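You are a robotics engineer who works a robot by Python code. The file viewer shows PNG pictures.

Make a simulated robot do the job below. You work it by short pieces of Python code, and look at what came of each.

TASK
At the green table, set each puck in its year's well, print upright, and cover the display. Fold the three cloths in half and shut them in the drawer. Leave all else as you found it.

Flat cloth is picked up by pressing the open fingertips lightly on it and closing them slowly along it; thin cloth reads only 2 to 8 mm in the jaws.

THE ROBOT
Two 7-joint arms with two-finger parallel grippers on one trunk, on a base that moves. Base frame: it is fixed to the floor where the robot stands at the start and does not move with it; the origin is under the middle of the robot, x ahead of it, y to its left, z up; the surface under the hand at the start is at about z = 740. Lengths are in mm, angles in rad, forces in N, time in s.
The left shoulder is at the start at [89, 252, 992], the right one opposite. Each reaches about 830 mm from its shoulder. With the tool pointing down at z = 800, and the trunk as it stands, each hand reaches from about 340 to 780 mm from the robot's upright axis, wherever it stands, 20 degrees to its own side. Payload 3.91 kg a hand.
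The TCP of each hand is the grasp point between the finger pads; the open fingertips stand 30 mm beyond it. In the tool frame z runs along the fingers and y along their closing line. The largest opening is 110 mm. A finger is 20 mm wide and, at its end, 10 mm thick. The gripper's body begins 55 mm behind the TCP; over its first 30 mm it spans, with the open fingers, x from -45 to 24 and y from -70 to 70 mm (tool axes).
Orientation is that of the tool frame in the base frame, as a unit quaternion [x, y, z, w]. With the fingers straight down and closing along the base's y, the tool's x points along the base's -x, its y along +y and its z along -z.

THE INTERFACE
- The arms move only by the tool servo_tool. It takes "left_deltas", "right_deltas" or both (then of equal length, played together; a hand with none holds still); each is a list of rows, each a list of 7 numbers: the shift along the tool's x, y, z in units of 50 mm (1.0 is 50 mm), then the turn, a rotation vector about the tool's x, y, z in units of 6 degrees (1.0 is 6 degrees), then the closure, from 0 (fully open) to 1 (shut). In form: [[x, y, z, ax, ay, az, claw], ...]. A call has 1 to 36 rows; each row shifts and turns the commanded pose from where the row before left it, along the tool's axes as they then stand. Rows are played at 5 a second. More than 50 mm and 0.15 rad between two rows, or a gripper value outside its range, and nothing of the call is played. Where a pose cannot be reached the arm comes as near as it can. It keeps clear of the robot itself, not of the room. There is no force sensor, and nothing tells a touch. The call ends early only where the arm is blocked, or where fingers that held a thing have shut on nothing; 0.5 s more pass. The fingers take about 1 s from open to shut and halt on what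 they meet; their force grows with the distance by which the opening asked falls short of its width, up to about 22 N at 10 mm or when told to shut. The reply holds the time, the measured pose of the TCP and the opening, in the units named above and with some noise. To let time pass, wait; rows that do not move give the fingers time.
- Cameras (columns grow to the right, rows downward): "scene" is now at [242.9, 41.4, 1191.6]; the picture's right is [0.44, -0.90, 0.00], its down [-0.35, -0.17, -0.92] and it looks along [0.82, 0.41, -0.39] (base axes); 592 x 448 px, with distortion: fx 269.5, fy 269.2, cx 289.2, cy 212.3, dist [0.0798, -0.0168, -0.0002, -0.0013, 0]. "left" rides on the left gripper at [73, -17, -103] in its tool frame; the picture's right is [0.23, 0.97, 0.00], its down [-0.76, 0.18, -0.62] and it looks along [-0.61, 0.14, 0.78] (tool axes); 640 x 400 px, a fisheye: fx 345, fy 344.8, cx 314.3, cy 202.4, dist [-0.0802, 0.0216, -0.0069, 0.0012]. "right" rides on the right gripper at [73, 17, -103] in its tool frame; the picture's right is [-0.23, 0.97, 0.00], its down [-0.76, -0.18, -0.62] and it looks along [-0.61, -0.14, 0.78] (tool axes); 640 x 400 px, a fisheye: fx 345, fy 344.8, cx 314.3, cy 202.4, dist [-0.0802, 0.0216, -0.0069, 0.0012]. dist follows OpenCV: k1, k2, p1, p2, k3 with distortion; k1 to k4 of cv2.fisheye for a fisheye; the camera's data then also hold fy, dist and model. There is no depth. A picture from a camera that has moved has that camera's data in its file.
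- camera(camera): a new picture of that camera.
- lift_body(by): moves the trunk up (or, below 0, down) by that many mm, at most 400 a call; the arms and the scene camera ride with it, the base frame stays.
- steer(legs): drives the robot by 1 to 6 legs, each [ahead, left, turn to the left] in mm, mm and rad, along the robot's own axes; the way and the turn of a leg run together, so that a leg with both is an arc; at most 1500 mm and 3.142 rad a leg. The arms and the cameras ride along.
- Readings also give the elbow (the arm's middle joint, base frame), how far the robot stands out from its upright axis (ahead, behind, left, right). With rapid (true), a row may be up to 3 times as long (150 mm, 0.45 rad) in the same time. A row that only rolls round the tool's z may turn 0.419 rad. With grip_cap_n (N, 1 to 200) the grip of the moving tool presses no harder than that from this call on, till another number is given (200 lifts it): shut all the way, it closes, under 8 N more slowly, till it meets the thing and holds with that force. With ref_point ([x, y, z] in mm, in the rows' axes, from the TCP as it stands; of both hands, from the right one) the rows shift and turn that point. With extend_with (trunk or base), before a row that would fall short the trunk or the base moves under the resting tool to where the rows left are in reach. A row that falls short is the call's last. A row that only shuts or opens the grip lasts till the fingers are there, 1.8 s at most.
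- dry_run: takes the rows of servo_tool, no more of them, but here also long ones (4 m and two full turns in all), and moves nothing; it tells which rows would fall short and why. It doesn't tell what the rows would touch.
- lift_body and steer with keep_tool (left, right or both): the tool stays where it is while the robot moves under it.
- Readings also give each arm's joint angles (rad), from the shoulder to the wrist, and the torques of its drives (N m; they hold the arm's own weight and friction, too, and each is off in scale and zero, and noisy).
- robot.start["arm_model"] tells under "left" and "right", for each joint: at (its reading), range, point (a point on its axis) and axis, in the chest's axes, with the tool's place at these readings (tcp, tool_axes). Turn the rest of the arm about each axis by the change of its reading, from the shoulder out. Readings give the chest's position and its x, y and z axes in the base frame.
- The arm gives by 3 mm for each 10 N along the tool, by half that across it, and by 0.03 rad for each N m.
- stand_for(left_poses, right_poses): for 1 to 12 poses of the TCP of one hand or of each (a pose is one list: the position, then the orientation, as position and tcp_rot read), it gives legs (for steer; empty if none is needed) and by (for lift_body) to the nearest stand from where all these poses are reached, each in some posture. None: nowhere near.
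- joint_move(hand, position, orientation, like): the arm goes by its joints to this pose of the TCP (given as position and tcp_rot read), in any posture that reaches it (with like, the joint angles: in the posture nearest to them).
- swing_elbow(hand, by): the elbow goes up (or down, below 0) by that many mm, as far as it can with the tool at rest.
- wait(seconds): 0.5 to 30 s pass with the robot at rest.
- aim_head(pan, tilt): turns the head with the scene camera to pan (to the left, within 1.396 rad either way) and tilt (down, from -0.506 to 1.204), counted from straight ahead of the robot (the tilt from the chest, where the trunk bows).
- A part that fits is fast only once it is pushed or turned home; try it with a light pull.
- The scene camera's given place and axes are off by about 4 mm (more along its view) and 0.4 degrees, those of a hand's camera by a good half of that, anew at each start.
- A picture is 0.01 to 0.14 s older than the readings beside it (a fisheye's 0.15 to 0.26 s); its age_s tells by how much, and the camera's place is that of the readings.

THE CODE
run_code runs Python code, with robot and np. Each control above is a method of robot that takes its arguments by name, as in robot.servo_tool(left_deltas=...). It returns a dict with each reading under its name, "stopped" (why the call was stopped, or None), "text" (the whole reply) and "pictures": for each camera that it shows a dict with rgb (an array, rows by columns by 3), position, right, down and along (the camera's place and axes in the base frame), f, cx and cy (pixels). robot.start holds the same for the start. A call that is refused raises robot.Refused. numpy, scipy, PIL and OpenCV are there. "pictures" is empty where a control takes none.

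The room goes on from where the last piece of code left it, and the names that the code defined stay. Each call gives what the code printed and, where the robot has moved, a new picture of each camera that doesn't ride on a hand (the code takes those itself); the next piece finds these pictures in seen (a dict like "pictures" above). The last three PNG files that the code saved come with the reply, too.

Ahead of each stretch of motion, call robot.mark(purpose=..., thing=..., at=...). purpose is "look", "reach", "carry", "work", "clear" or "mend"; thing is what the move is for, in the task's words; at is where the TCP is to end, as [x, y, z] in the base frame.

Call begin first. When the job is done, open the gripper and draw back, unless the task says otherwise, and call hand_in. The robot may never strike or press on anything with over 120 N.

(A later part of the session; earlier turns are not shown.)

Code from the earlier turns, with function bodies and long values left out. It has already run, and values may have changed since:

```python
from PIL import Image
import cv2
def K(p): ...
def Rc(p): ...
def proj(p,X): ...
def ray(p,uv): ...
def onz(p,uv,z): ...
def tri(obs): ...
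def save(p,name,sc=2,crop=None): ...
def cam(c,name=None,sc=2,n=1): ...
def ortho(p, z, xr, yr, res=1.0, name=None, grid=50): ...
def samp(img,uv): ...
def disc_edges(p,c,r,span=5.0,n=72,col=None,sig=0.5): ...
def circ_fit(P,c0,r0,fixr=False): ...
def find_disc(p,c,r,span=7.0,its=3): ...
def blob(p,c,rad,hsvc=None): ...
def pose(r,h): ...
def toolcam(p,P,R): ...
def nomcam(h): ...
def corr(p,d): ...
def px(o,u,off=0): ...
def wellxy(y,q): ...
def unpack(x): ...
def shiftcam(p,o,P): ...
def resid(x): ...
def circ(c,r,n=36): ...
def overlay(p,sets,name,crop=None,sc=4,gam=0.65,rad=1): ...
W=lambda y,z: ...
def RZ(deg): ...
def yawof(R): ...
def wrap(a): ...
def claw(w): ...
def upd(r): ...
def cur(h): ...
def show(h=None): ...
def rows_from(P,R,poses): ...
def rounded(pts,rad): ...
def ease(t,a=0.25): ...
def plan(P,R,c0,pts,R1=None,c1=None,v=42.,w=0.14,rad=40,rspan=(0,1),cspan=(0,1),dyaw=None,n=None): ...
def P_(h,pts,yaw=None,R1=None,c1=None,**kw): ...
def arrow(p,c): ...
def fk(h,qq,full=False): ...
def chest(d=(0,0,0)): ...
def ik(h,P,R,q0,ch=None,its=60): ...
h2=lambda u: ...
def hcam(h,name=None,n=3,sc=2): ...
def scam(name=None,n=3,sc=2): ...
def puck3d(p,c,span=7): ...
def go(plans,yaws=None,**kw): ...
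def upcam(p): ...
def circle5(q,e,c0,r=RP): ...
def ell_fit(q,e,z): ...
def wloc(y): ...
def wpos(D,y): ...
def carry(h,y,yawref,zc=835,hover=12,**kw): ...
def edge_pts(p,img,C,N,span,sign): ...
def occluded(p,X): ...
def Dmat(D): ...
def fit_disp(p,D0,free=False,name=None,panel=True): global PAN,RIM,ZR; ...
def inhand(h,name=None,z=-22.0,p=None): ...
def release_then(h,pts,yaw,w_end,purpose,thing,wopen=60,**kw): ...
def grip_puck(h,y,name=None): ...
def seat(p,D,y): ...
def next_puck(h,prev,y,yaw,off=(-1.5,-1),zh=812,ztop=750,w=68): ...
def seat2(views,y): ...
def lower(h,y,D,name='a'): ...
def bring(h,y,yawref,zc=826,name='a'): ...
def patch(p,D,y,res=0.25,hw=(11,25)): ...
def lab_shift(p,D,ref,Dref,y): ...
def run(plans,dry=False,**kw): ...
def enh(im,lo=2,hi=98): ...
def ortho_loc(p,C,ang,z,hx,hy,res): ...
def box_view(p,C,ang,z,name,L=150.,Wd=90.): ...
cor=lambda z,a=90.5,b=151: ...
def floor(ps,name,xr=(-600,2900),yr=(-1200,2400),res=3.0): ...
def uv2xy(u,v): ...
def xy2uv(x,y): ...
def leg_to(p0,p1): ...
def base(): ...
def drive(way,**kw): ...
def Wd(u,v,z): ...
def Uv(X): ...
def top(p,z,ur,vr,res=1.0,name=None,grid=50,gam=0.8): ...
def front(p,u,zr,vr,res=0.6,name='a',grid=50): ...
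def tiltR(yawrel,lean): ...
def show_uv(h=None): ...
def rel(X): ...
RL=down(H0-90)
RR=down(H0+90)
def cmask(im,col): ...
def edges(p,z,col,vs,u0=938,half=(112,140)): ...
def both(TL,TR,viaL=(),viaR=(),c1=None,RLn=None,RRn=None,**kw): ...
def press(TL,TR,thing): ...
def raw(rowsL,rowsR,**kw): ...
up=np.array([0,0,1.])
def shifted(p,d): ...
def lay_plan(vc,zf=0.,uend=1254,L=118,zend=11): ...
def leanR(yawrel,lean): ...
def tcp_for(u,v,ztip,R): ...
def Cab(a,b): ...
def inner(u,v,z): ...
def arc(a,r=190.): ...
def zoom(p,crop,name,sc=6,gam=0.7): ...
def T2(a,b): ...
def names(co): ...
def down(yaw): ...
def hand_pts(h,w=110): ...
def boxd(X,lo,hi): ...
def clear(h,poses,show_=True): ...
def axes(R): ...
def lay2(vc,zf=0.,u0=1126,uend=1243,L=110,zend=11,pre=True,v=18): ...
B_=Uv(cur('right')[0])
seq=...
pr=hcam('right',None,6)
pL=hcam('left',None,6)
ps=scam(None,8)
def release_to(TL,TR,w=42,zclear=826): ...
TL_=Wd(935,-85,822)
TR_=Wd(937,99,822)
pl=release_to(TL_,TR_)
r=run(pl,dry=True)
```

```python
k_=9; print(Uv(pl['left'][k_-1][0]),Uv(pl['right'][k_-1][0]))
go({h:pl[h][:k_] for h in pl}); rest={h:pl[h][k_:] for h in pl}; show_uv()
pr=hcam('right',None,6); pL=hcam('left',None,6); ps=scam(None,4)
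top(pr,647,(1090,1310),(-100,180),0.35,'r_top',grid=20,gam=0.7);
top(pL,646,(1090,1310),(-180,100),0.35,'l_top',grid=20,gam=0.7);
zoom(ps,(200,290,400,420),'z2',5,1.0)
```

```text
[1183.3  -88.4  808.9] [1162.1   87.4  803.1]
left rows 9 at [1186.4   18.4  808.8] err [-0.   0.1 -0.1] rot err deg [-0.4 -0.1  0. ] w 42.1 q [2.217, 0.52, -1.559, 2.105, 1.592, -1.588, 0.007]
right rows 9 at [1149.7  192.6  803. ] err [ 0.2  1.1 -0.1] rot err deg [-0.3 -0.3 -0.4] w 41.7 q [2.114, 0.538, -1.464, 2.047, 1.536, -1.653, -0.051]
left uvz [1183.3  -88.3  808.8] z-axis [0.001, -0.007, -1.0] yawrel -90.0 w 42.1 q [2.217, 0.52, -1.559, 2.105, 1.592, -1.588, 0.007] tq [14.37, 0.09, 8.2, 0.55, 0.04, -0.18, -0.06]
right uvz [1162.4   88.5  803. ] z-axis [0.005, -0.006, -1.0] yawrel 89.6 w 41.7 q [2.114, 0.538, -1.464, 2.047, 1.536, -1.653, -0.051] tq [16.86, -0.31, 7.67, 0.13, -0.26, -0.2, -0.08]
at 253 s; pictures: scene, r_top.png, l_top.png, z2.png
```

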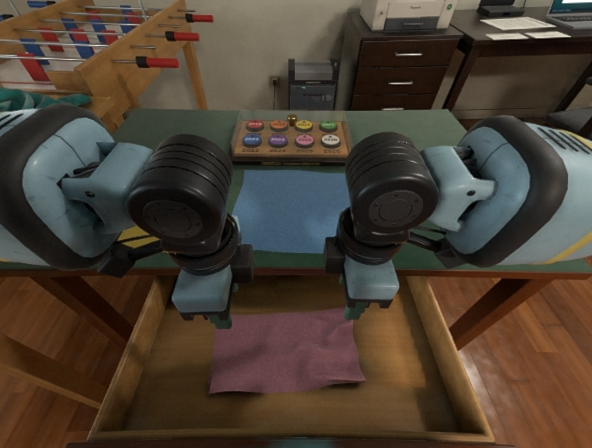

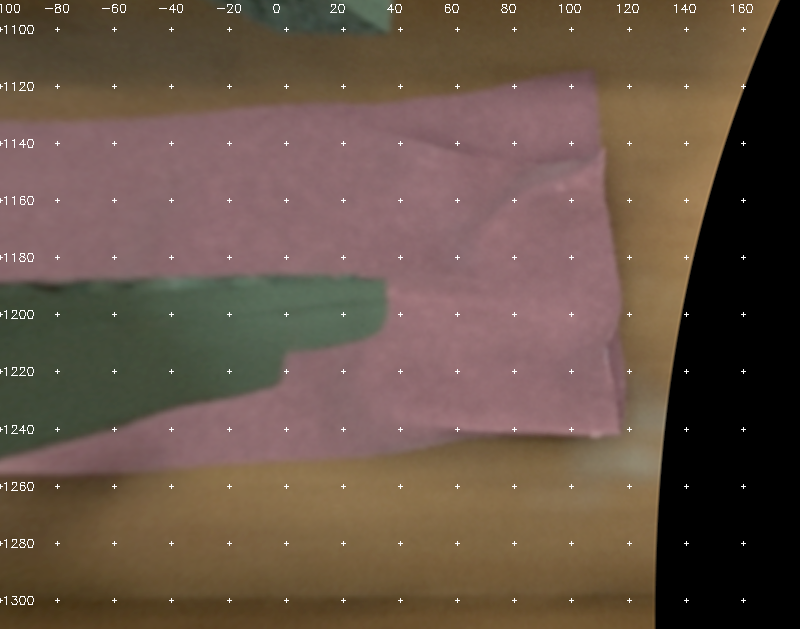

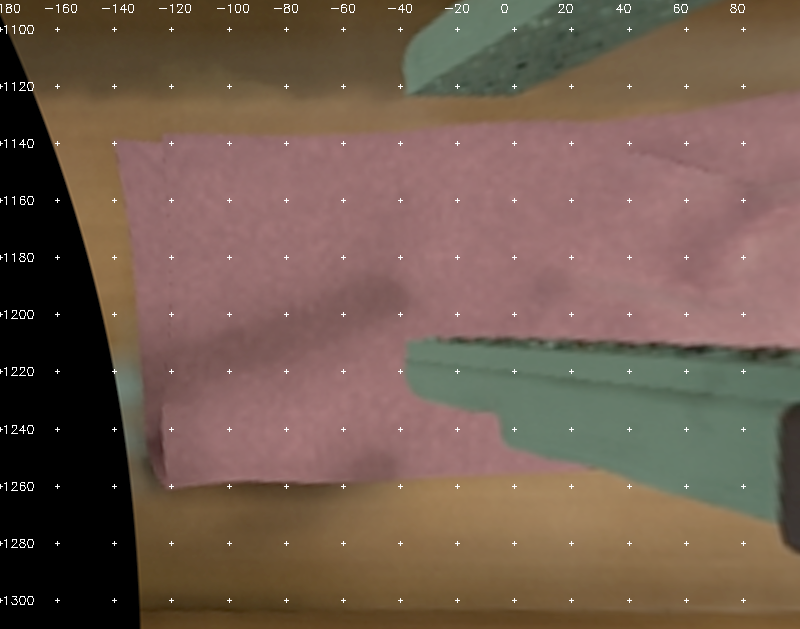

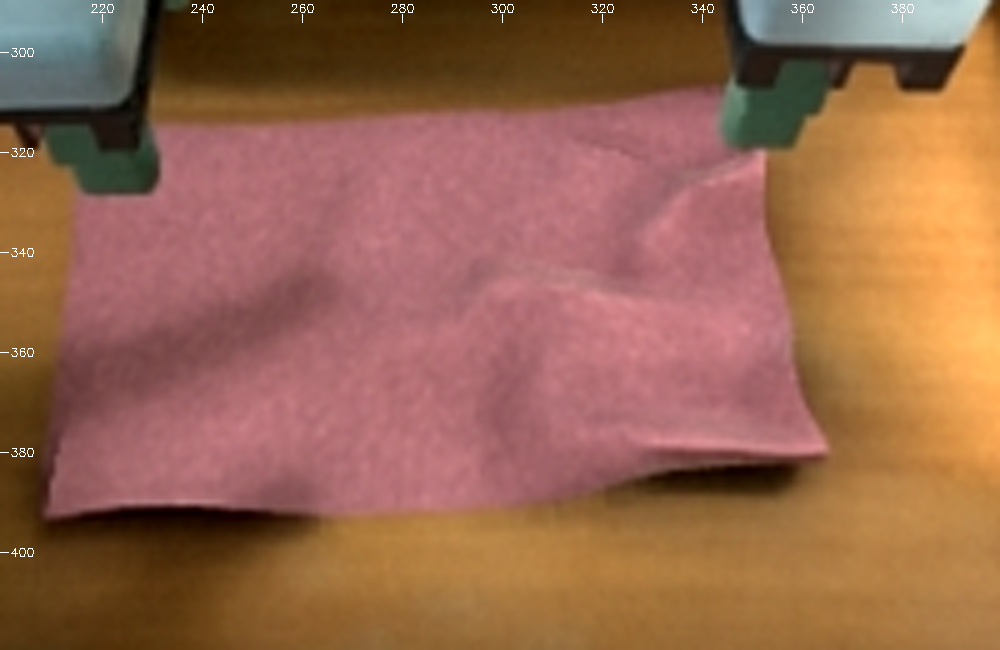

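```python
WR=46; WL=38
# right: far finger face starts 11 mm inside the fold (u 1242) and strokes 28 mm away; left: far face 23 mm inside the fold (u 1259)
uR0=1231+WR/2; uR1=uR0-28; uL=1236+WL/2
TLa=Wd(uL,-91,716); TRa=Wd(uR0,84,708)
pl=both(TLa,TRa,[TLa+45*up],[TRa+50*up],v=36,rad=40)
pl={'left':[(p_,R_,claw(WL)) for p_,R_,c_ in pl['left']],'right':[(p_,R_,claw(WR)) for p_,R_,c_ in pl['right']]}
for (du_,z_),zl in zip(((0,697),(0,689),(-1.5,684.5),(-7,683),(-14,682),(-21,681.3),(-26.5,681),(-28,680),(-28,677),(-28,675)),(709,702,696,691,686,682,679,676.5,675,675)):
    pl['right'].append((Wd(uR0+du_,84,z_),RR,claw(WR))); pl['left'].append((Wd(uL,-91,zl),RL,claw(WL)))
for h in pl: clear(h,pl[h])
r=run(pl,dry=True); assert r['text'].startswith('every row is in reach')
robot.mark(purpose='mend',thing='pink cloth',at=pl['right'][-1][0].round().tolist())
go(pl); show_uv()
pr=hcam('right',None,6); pL=hcam('left',None,6)
top(pr,647,(1090,1310),(-20,180),0.3,'r_top',grid=20,gam=0.7);
top(pL,646,(1090,1310),(-180,20),0.3,'l_top',grid=20,gam=0.7);
zoom(pr,(80,50,430,290),'z1',3,1.0)
```

```text
left clear {('fing', 'front'): (6.0, 15), ('body', 'front'): (15.0, 14), ('cam', 'front'): (49.6, 14)}
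right clear {('fing', 'table'): (53.9, 0), ('fing', 'front'): (5.0, 6), ('body', 'front'): (16.2, 15), ('cam', 'front'): (59.2, 9)}
every row is in reach
left rows 16 at [1258.4   22.3  677.6] err [0.3 0.1 2.6] rot err deg [-0.1  0.4  0. ] w 37.8 q [1.977, 0.515, -1.794, 2.257, 1.199, -1.443, 0.209]
right rows 16 at [1212.9  193.6  678. ] err [-0.6 -0.3  3. ] rot err deg [0.1 0.8 0.1] w 45.2 q [1.895, 0.525, -1.679, 2.173, 1.192, -1.515, 0.106]
left uvz [1255.3  -90.9  677.6] z-axis [-0.007, -0.001, -1.0] yawrel -90.0 w 37.8 q [1.977, 0.515, -1.794, 2.257, 1.199, -1.443, 0.209] tq [12.46, -1.37, 5.2, 1.7, -0.03, 0.08, -0.12]
right uvz [1225.4   83.8  678. ] z-axis [-0.014, 0.003, -1.0] yawrel 90.1 w 45.2 q [1.895, 0.525, -1.679, 2.173, 1.192, -1.515, 0.106] tq [12.98, -0.08, 4.45, 1.43, -0.46, 0.03, -0.02]
at 256 s; pictures: scene, r_top.png, l_top.png, z1.png
```

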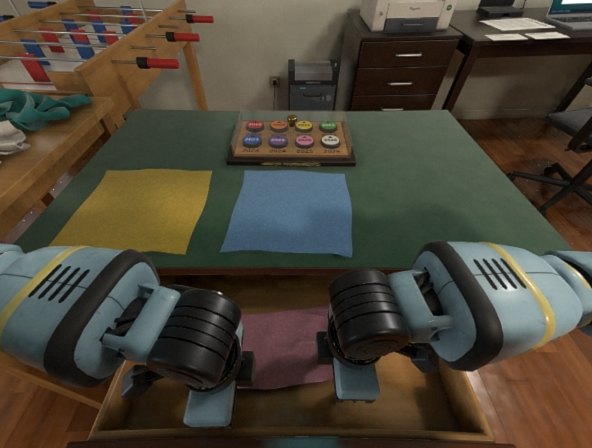

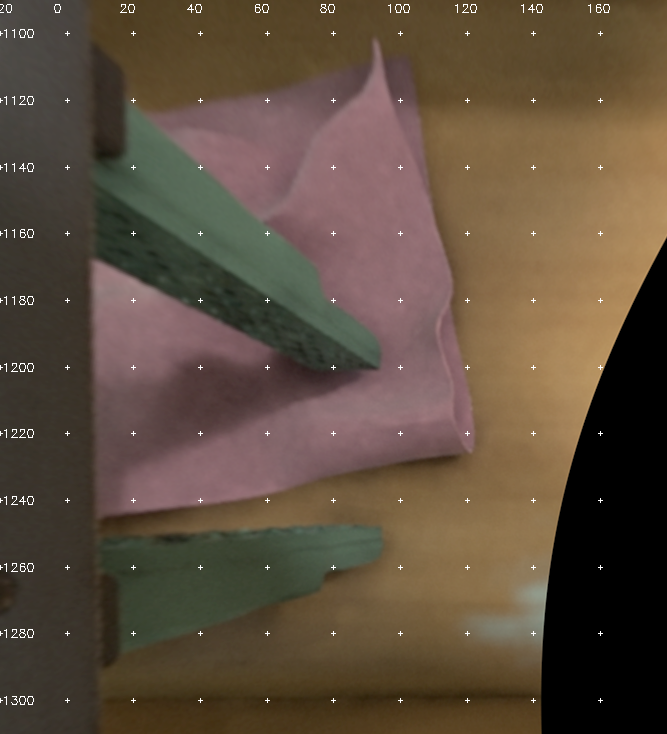

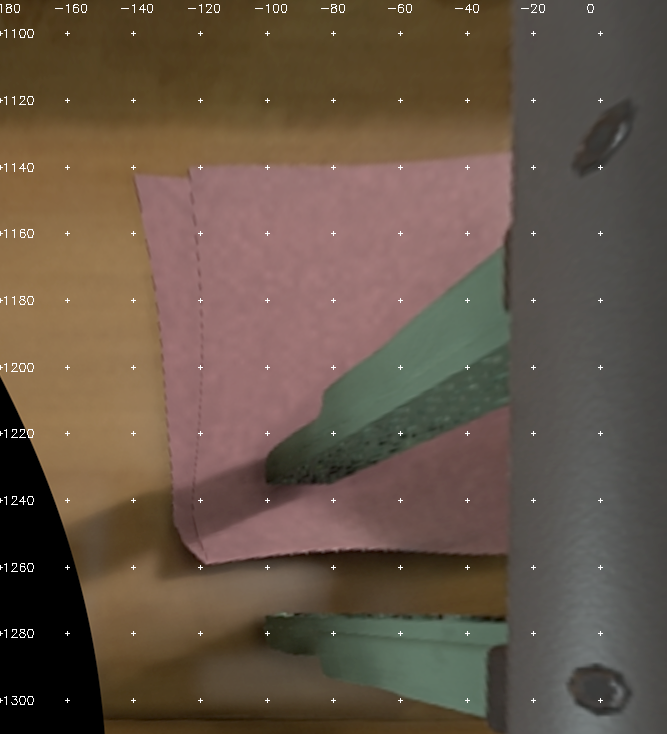

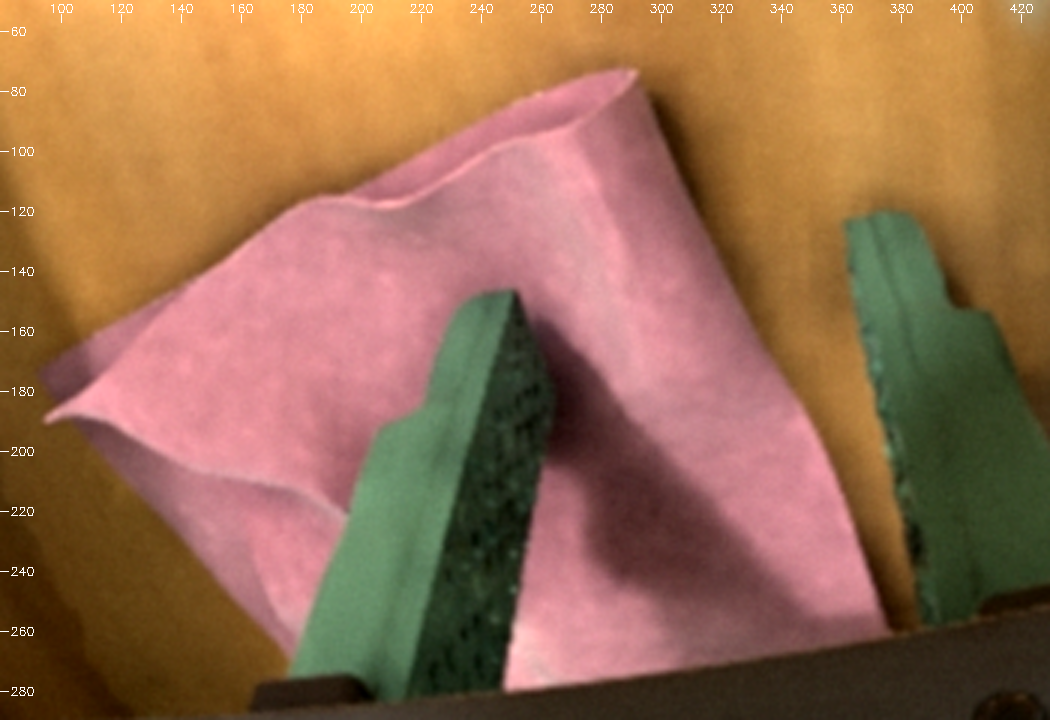

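```python
A_=Uv(cur('left')[0]); B_=Uv(cur('right')[0]); RA=cur('left')[1]; RB=cur('right')[1]
pl={'left':[],'right':[]}
for f_ in (0.12,0.25,0.38,0.5,0.62,0.74,0.86,1.0,1.0):
    pl['left'].append((Wd(A_[0]-0.45*WL*f_,A_[1],A_[2]),RA,claw(WL*(1-f_)))); pl['right'].append((Wd(B_[0]-0.45*WR*f_,B_[1],B_[2]),RB,claw(WR*(1-f_))))
robot.mark(purpose='mend',thing='pink cloth',at=pl['right'][-1][0].round().tolist())
go(pl); show_uv()
pr=hcam('right','r_m',3); pL=hcam('left','l_m',3)
```

```text
left rows 9 at [1241.8   21.8  677.5] err [ 0.4  1.  -0.1] rot err deg [ 0.2 -0.2  0.1] w 8.2 q [1.984, 0.517, -1.782, 2.206, 1.222, -1.431, 0.157]
right rows 9 at [1192.9  191.1  678.2] err [ 0.6 -0.6  0.2] rot err deg [ 0.1 -0.6  0.2] w 2.7 q [1.904, 0.522, -1.662, 2.103, 1.223, -1.504, 0.037]
left uvz [1238.7  -89.9  677.5] z-axis [-0.004, 0.002, -1.0] yawrel -89.9 w 8.2 q [1.984, 0.517, -1.782, 2.206, 1.222, -1.431, 0.157] tq [13.66, 0.04, 5.76, 0.93, -0.18, -0.15, -0.18]
right uvz [1205.2   83.1  678.2] z-axis [-0.004, 0.004, -1.0] yawrel 90.3 w 2.7 q [1.904, 0.522, -1.662, 2.103, 1.223, -1.504, 0.037] tq [13.87, 1.0, 4.79, 0.36, -0.63, -0.3, -0.05]
at 258 s; pictures: scene, r_m.png, l_m.png
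```

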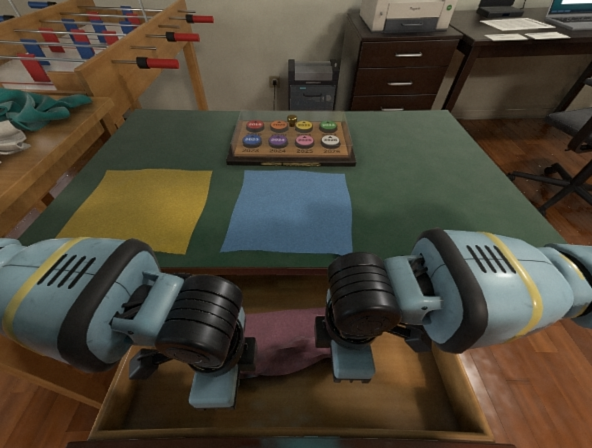

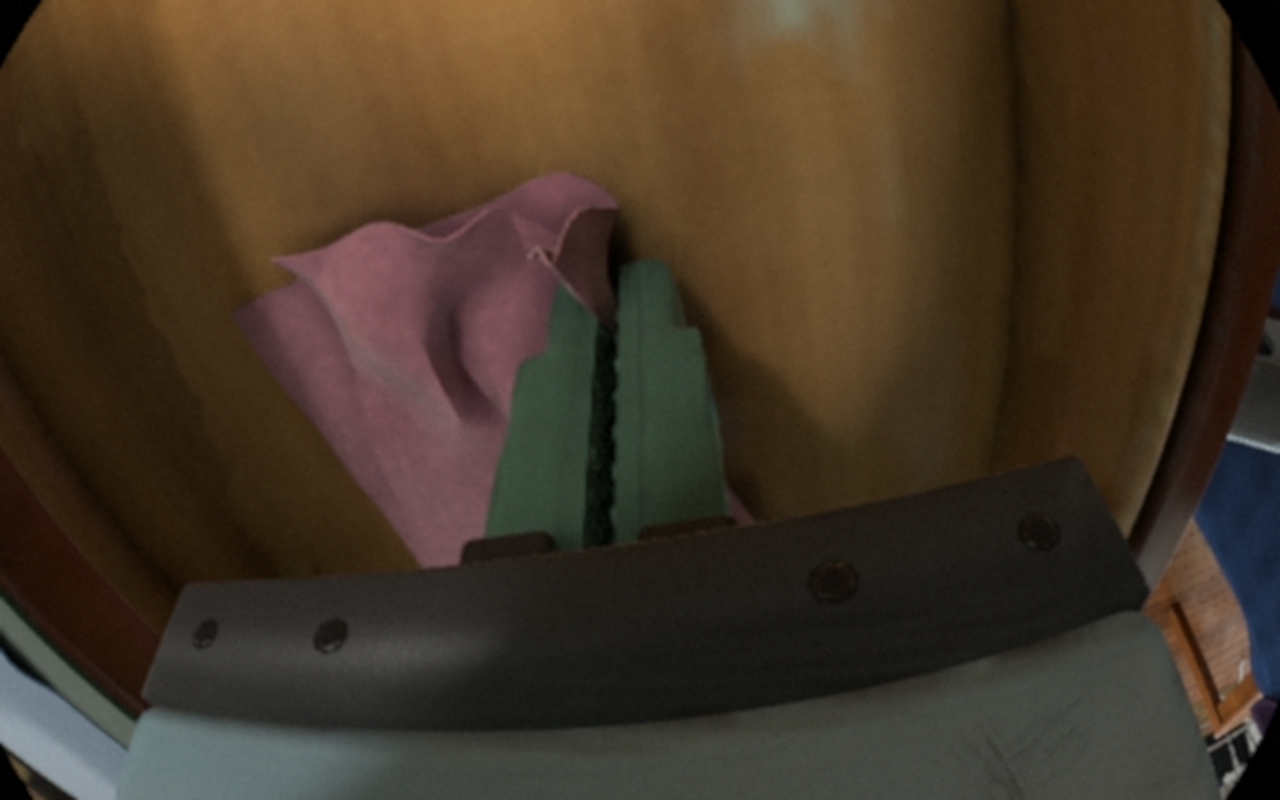

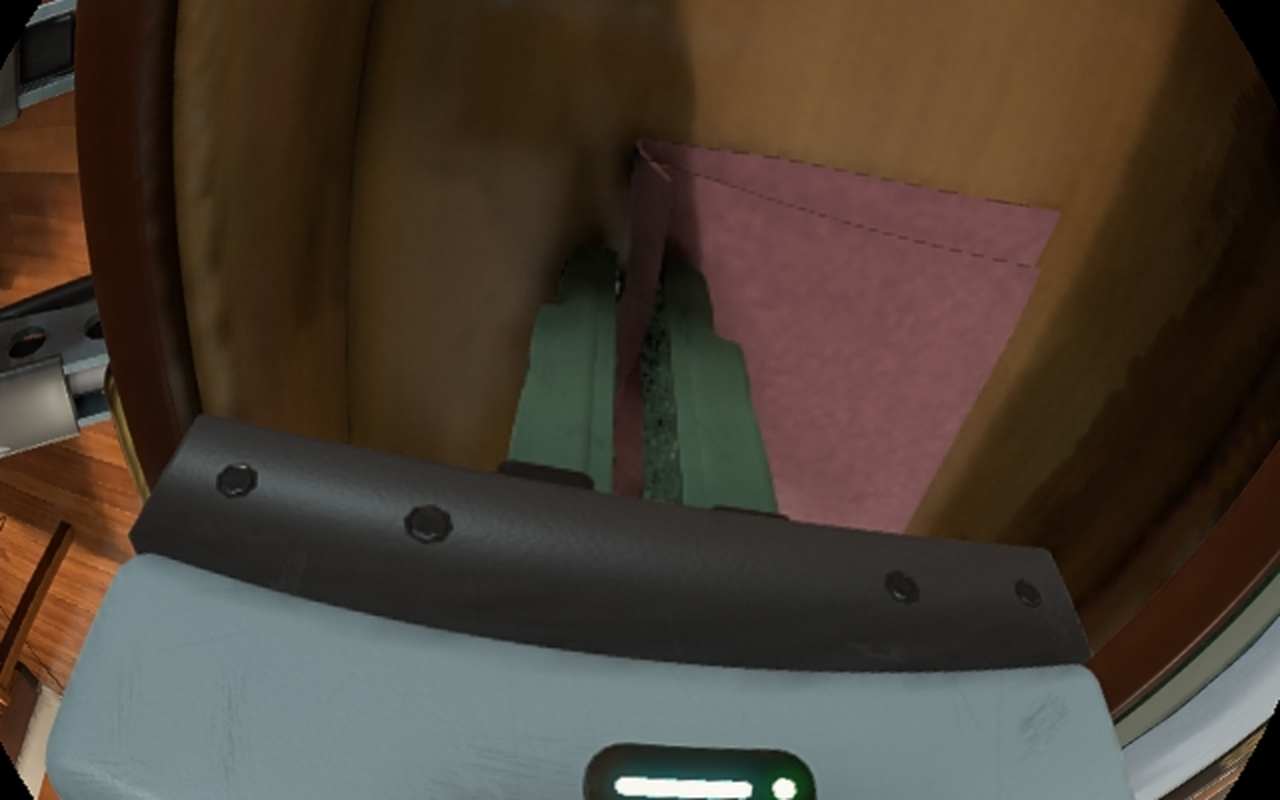

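```python
r=raw([[0,0,-3.2/50,0,0,0,1.0],[0,0,0,0,0,0,1.0]],[[0,0,-3.2/50,0,0,0,1.0],[0,0,0,0,0,0,1.0]]); show_uv()
pr=hcam('right',None,4); pL=hcam('left','l_m',3)
top(pr,647,(1090,1310),(-20,180),0.3,'r_top',grid=20,gam=0.7);
```

```text
left uvz [1237.8  -90.4  678. ] z-axis [-0.004, 0.002, -1.0] yawrel -89.9 w 2.0 q [1.984, 0.52, -1.778, 2.208, 1.222, -1.433, 0.155] tq [13.96, 0.14, 7.15, 2.37, 0.15, -0.31, -0.13]
right uvz [1204.3   83.6  678.4] z-axis [-0.003, 0.003, -1.0] yawrel 90.3 w 2.7 q [1.904, 0.524, -1.66, 2.103, 1.225, -1.506, 0.037] tq [15.0, 0.4, 6.23, 1.76, -0.28, -0.34, -0.01]
at 259 s; pictures: scene, l_m.png, r_top.png
```

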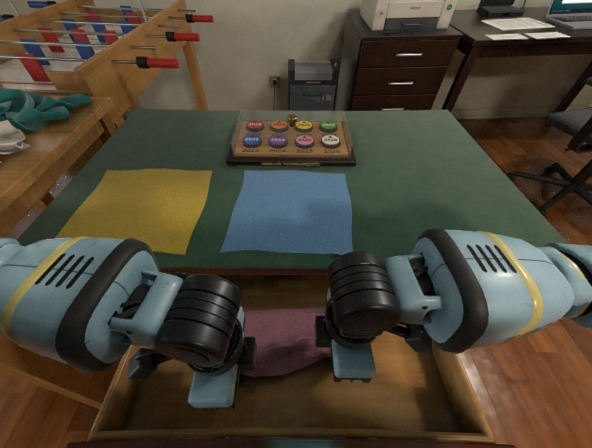

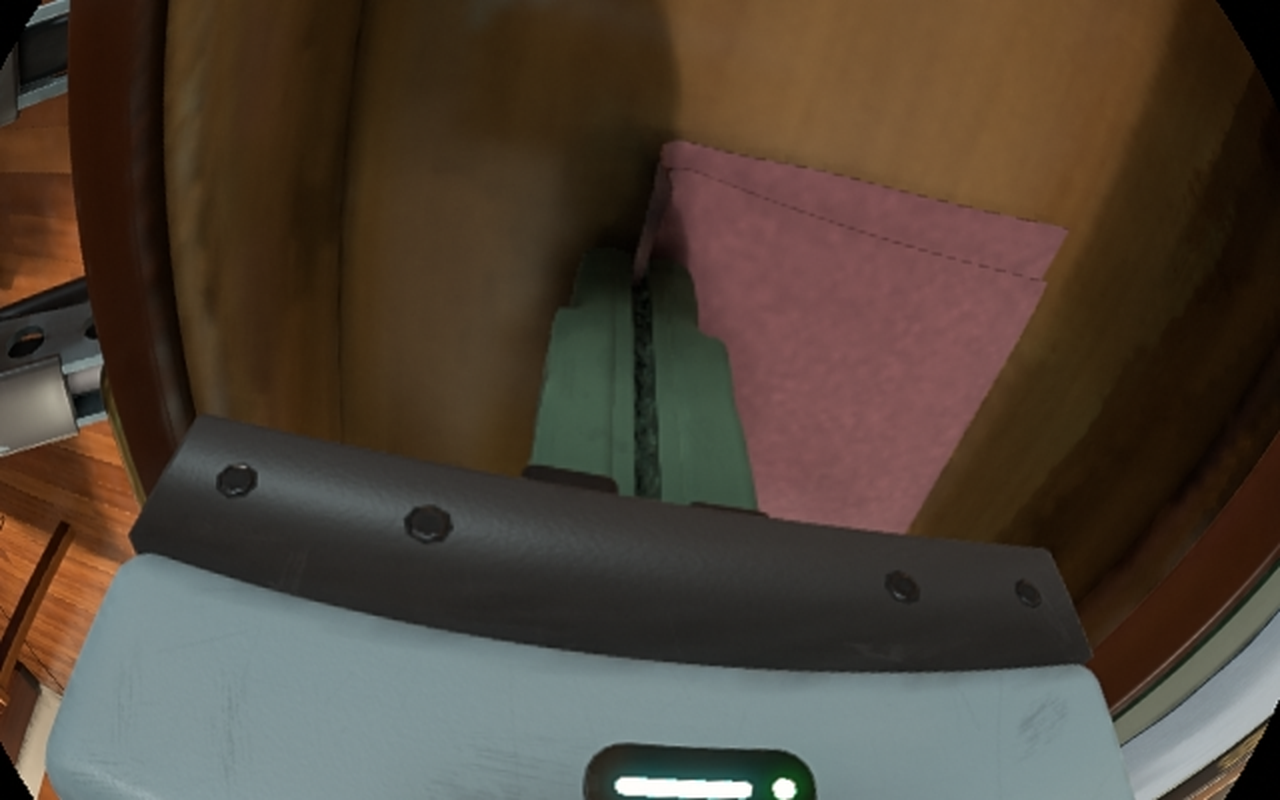

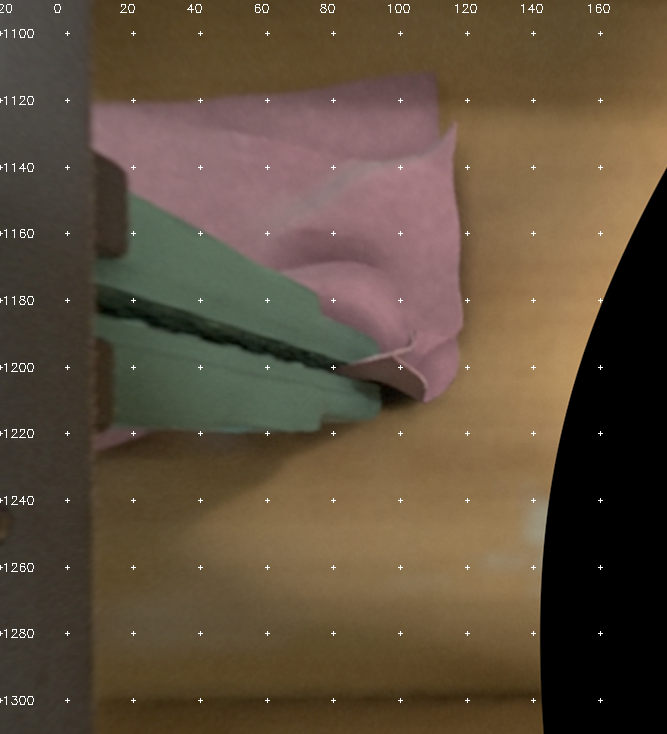

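```python
A_=Uv(cur('left')[0]); B_=Uv(cur('right')[0]); vl,vr=-90,87
TL_=Wd(1132,vl,678+101+24); TR_=Wd(1128,vr,678.5+92+24)
p1=both(TL_,TR_,[Wd(A_[0]-2,vl,A_[2]+16),Wd(1200,vl,755)],[Wd(B_[0]-1,B_[1],B_[2]+16),Wd(1182,vr-1,750)],v=22,rad=35)
for h in p1: clear(h,p1[h])
r=run(p1,dry=True); assert r['text'].startswith('every row is in reach')
robot.mark(purpose='mend',thing='pink cloth',at=TR_.round().tolist())
go(p1); show_uv()
pr=hcam('right','r_m',3); pL=hcam('left','l_m',3); ps=scam(None,3); zoom(ps,(200,220,400,380),'z2',5,1.0)
```

```text
left clear {('body', 'front'): (21.4, 0), ('fing', 'front'): (42.5, 0), ('fing', 'table'): (43.1, 10)}
right clear {('body', 'table'): (41.6, 1), ('body', 'front'): (34.8, 0), ('fing', 'table'): (34.4, 10)}
every row is in reach
left rows 11 at [1135.1   11.7  802.4] err [-0.4 -0.4 -0.6] rot err deg [ 0.1 -0.2  0.1] w 2.0 q [2.208, 0.504, -1.567, 1.923, 1.58, -1.573, -0.157]
right rows 11 at [1116.3  188.9  793. ] err [ 0.7  0.9 -1.5] rot err deg [0.1 0.1 0. ] w 2.3 q [2.11, 0.511, -1.484, 1.929, 1.506, -1.641, -0.154]
left uvz [1131.6  -90.4  802.4] z-axis [0.004, 0.001, -1.0] yawrel -89.9 w 2.0 q [2.208, 0.504, -1.567, 1.923, 1.58, -1.573, -0.157] tq [15.99, -0.05, 8.64, 0.45, 0.03, -0.39, -0.1]
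right uvz [1128.8   87.8  793. ] z-axis [-0.001, 0.001, -1.0] yawrel 90.0 w 2.3 q [2.11, 0.511, -1.484, 1.929, 1.506, -1.641, -0.154] tq [17.42, 1.09, 7.84, 0.94, -0.24, -0.4, -0.05]
at 262 s; pictures: scene, r_m.png, l_m.png, z2.png
```

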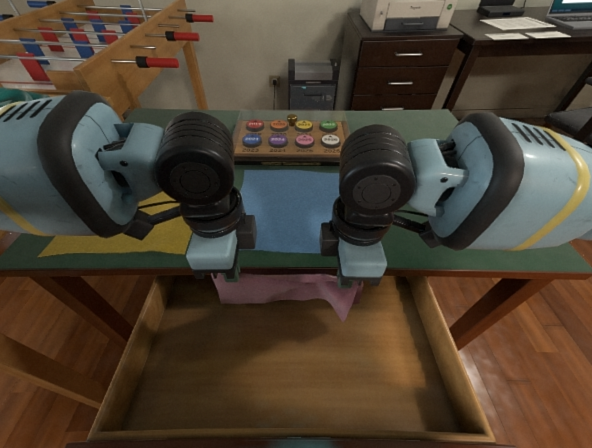

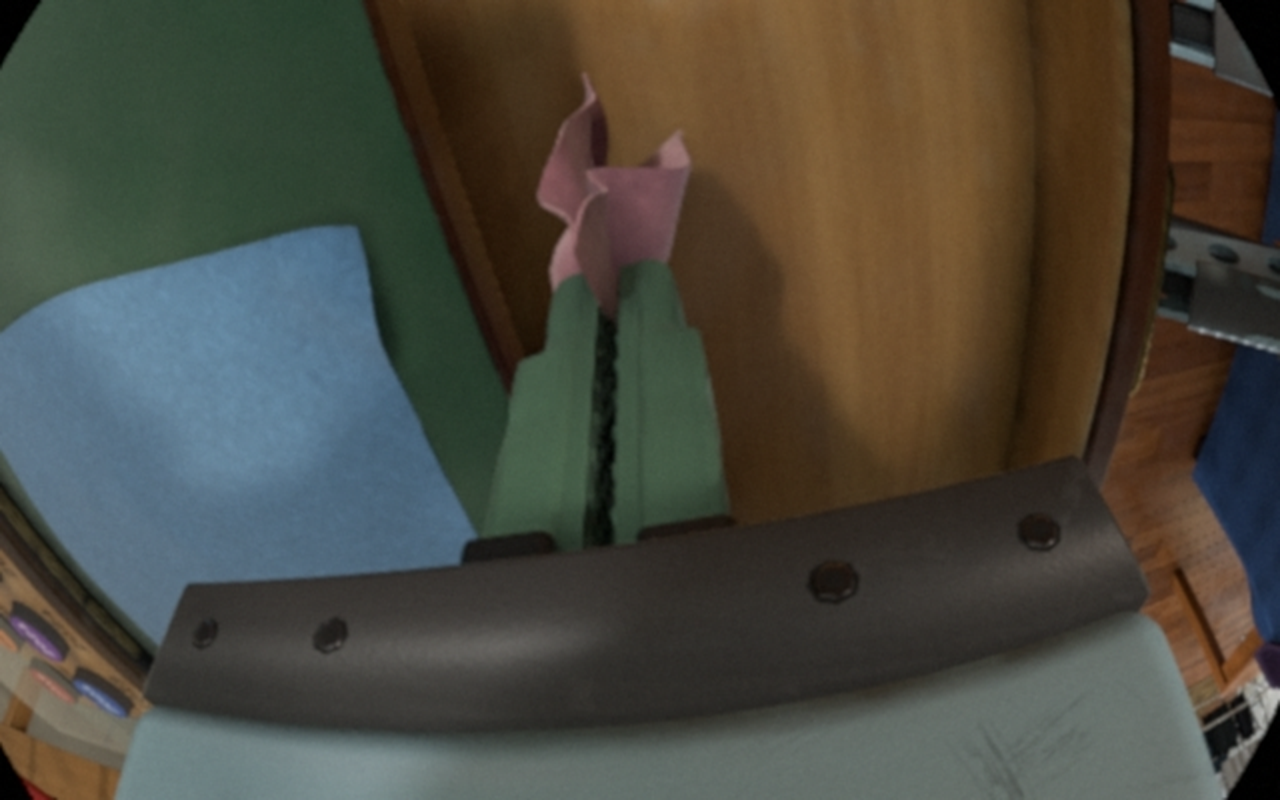

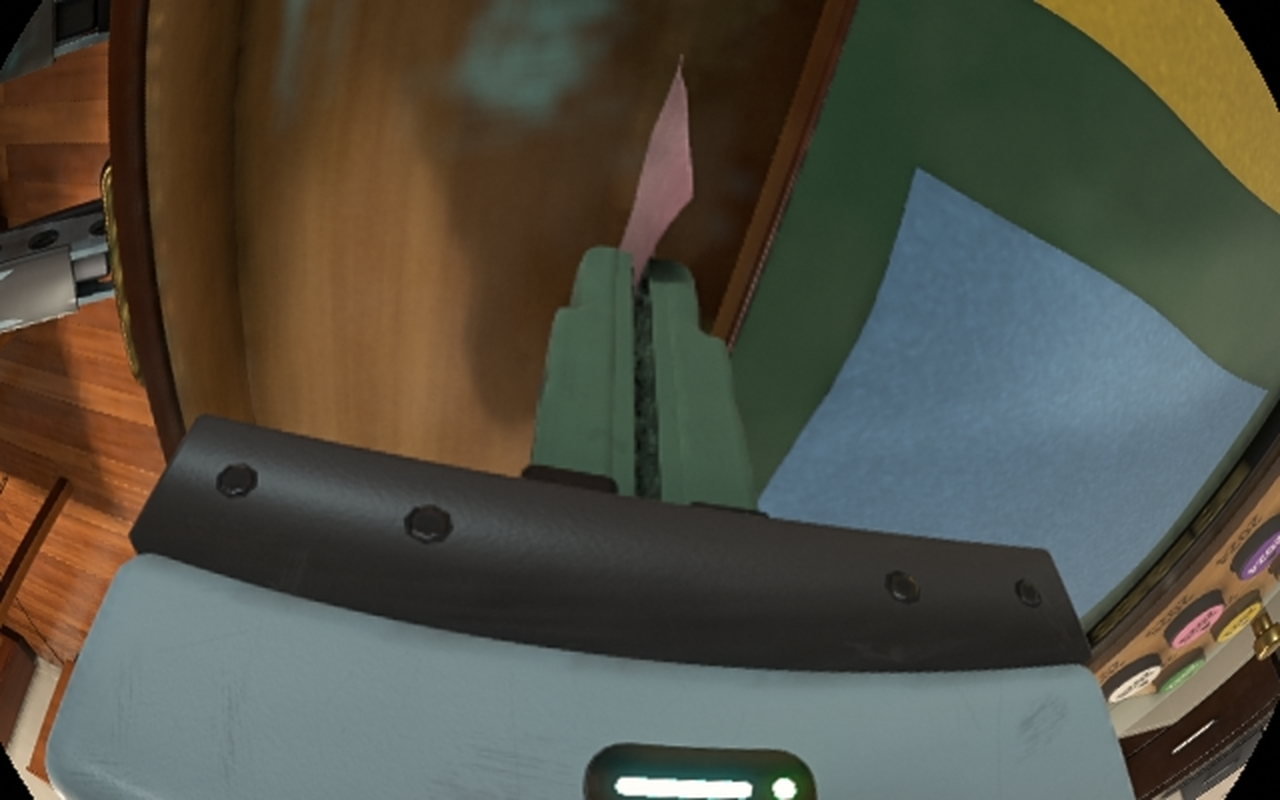

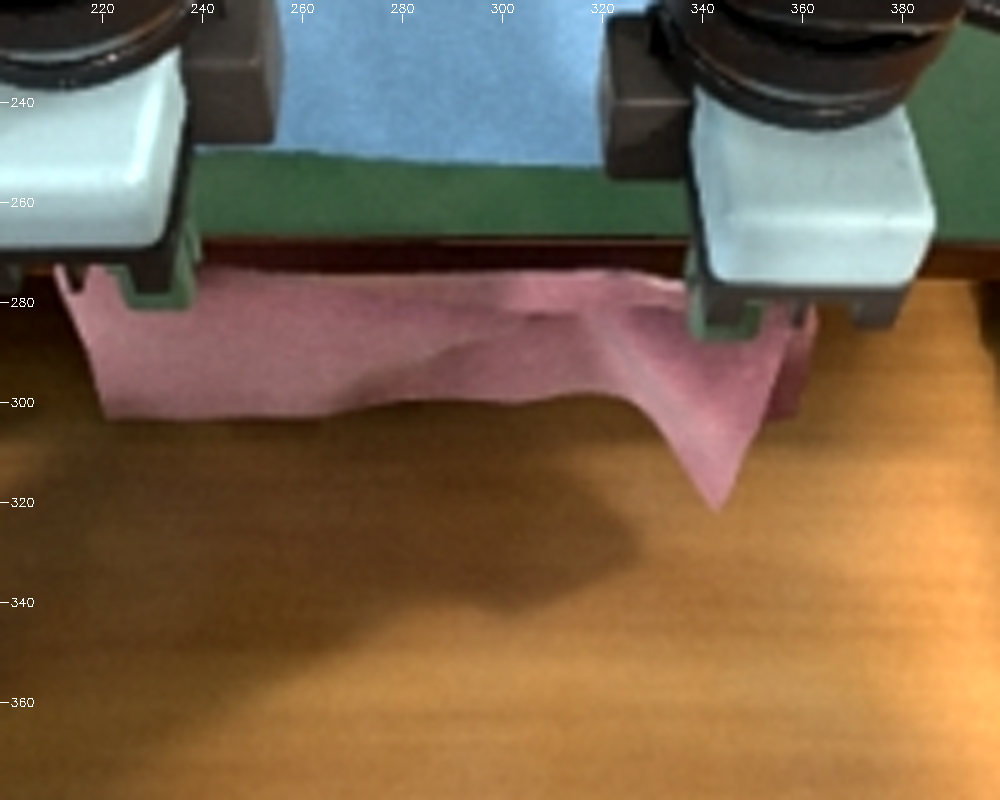

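```python
for nm,a_,b_ in (('C',(343.2,321.7),(340,65.3)),('T',(359.3,303),(292.3,36.5))):
    X,res=tri([(ps,a_),(pr,b_)]); print(nm,Uv(X),res)
X,res=tri([(ps,(220.7,303)),(pL,(340.5,27.5))]); print('left corner',Uv(X),res)
pr=hcam('right',None,6); zoom(pr,(240,20,380,180),'z1',6,1.0)
```

```text
C [1152.3   97.3  660.2] [3.3 3.3]
T [1127.3  127.8  681. ] [2.5 2.5]
left corner [1121.5 -130.   659.8] [1. 1.]
at 262 s; pictures: z1.png
```

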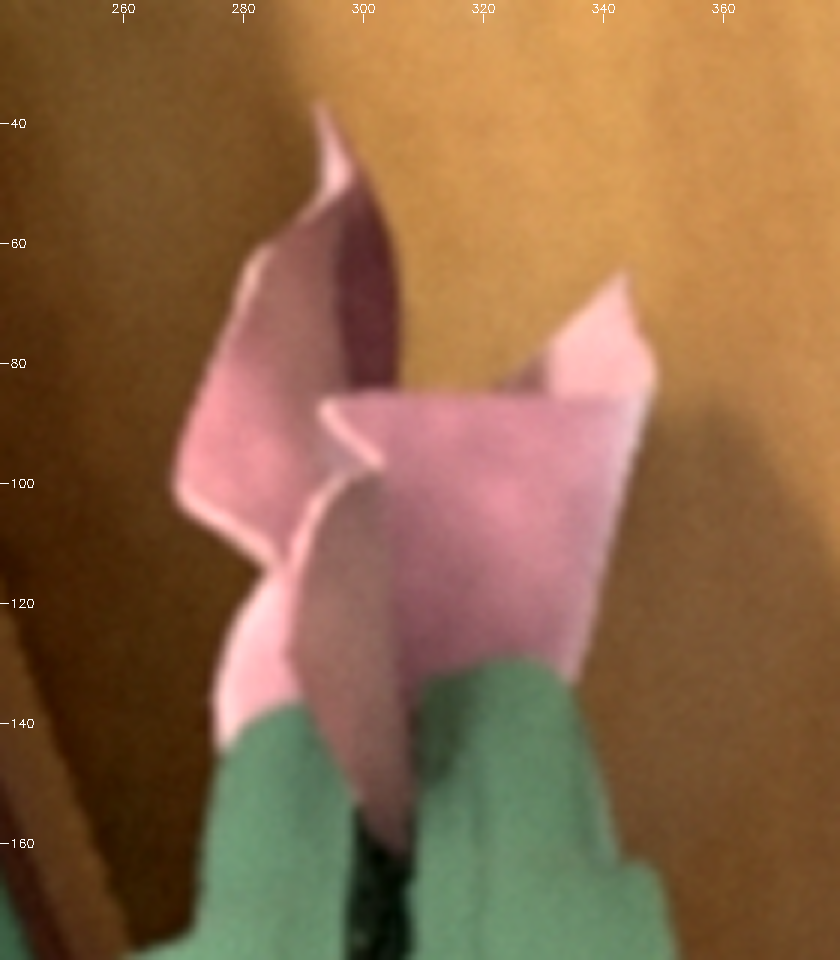

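```python
WLp=[Wd(1134,-90,786),Wd(1158,-90,760),Wd(1200,-90,722),Wd(1238,-90,689)]
WRp=[Wd(1138,88,777),Wd(1160,88,756),Wd(1200,88,722),Wd(1238,88,689.5)]
p2=both(WLp[-1],WRp[-1],WLp[:-1],WRp[:-1],v=17,rad=25)
for h in p2: clear(h,p2[h])
robot.mark(purpose='mend',thing='pink cloth',at=WRp[-1].round().tolist())
go(p2); show_uv()
pr=hcam('right',None,6); pL=hcam('left',None,6)
top(pr,647,(1090,1310),(-20,180),0.3,'r_top',grid=20,gam=0.7);
top(pL,646,(1090,1310),(-180,20),0.3,'l_top',grid=20,gam=0.7);
zoom(pr,(80,50,430,290),'z1',3,1.0)
```

```text
left clear {('fing', 'table'): (37.7, 1), ('body', 'table'): (54.4, 7), ('body', 'front'): (29.0, 12), ('fing', 'front'): (43.0, 12)}
right clear {('fing', 'table'): (33.7, 0), ('body', 'table'): (54.4, 7), ('body', 'front'): (29.5, 12), ('fing', 'front'): (43.1, 12)}
left rows 13 at [1241.1   21.5  689.5] err [ 0.  -0.1  0.5] rot err deg [ 0.3 -0.2  0. ] w 2.0 q [2.009, 0.522, -1.765, 2.22, 1.262, -1.442, 0.155]
right rows 13 at [1224.9  198.4  689.4] err [-0.2 -0.5 -0.1] rot err deg [-0.1  0.1 -0.2] w 2.3 q [1.906, 0.543, -1.662, 2.229, 1.218, -1.536, 0.145]
left uvz [1238.   -90.1  689.5] z-axis [0.004, 0.004, -1.0] yawrel -90.0 w 2.0 q [2.009, 0.522, -1.765, 2.22, 1.262, -1.442, 0.155] tq [14.04, 0.13, 6.46, 1.53, 0.1, -0.12, -0.17]
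right uvz [1237.8   87.5  689.4] z-axis [-0.001, -0.001, -1.0] yawrel 89.8 w 2.3 q [1.906, 0.543, -1.662, 2.229, 1.218, -1.536, 0.145] tq [14.55, 0.21, 6.52, 2.66, -0.17, -0.3, 0.0]
at 265 s; pictures: scene, r_top.png, l_top.png, z1.png
```

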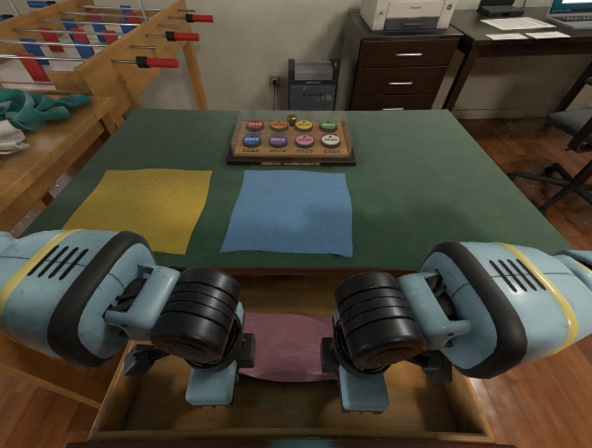

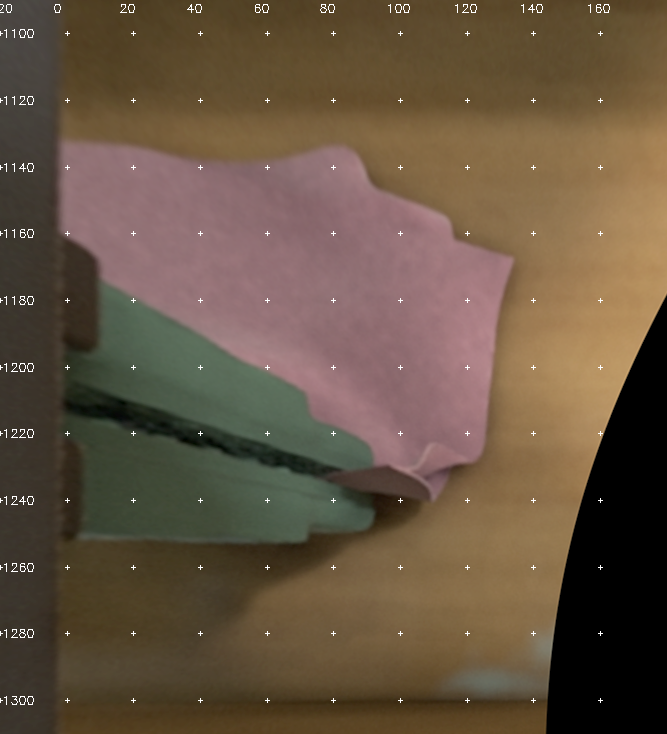

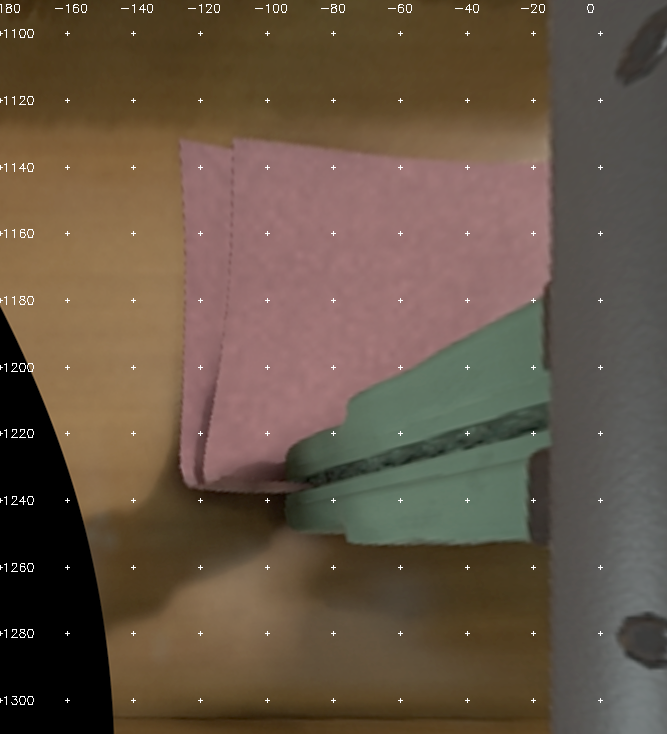

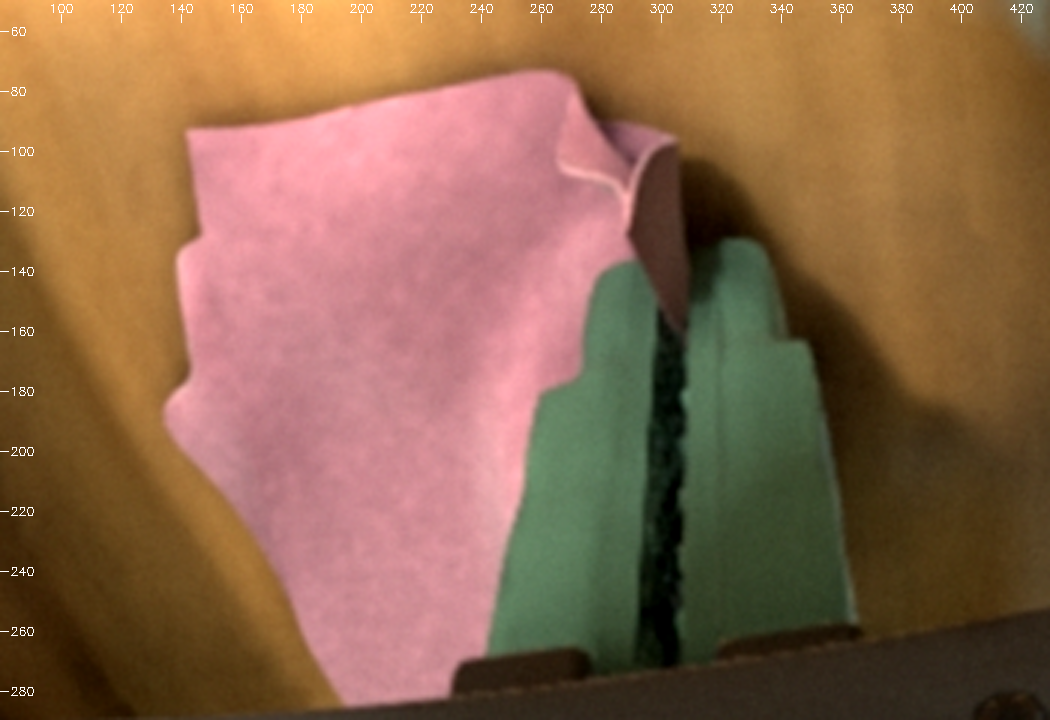

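```python
pr=hcam('right',None,14)
def zoomc(p,crop,name,sc=8,lo_=20,hi_=99.7):
    x0,y0,x1,y1=crop; im=p['rgb'][y0:y1,x0:x1].astype(float); g=im.sum(2); m=(im[...,2]/(g+1))>0.26
    lo,hi=np.percentile(g[m],1),np.percentile(g[m],hi_); o=((g-lo)/(hi-lo)).clip(0,1)*255
    o=np.dstack([o,o,o]); o[~m]=im[~m]*0.5
    Image.fromarray(cv2.resize(o,None,fx=sc,fy=sc,interpolation=cv2.INTER_CUBIC).clip(0,255).astype(np.uint8)).save(name+'.png')
zoomc(pr,(120,60,320,290),'z1',5)
```

```text
at 265 s; pictures: z1.png
```

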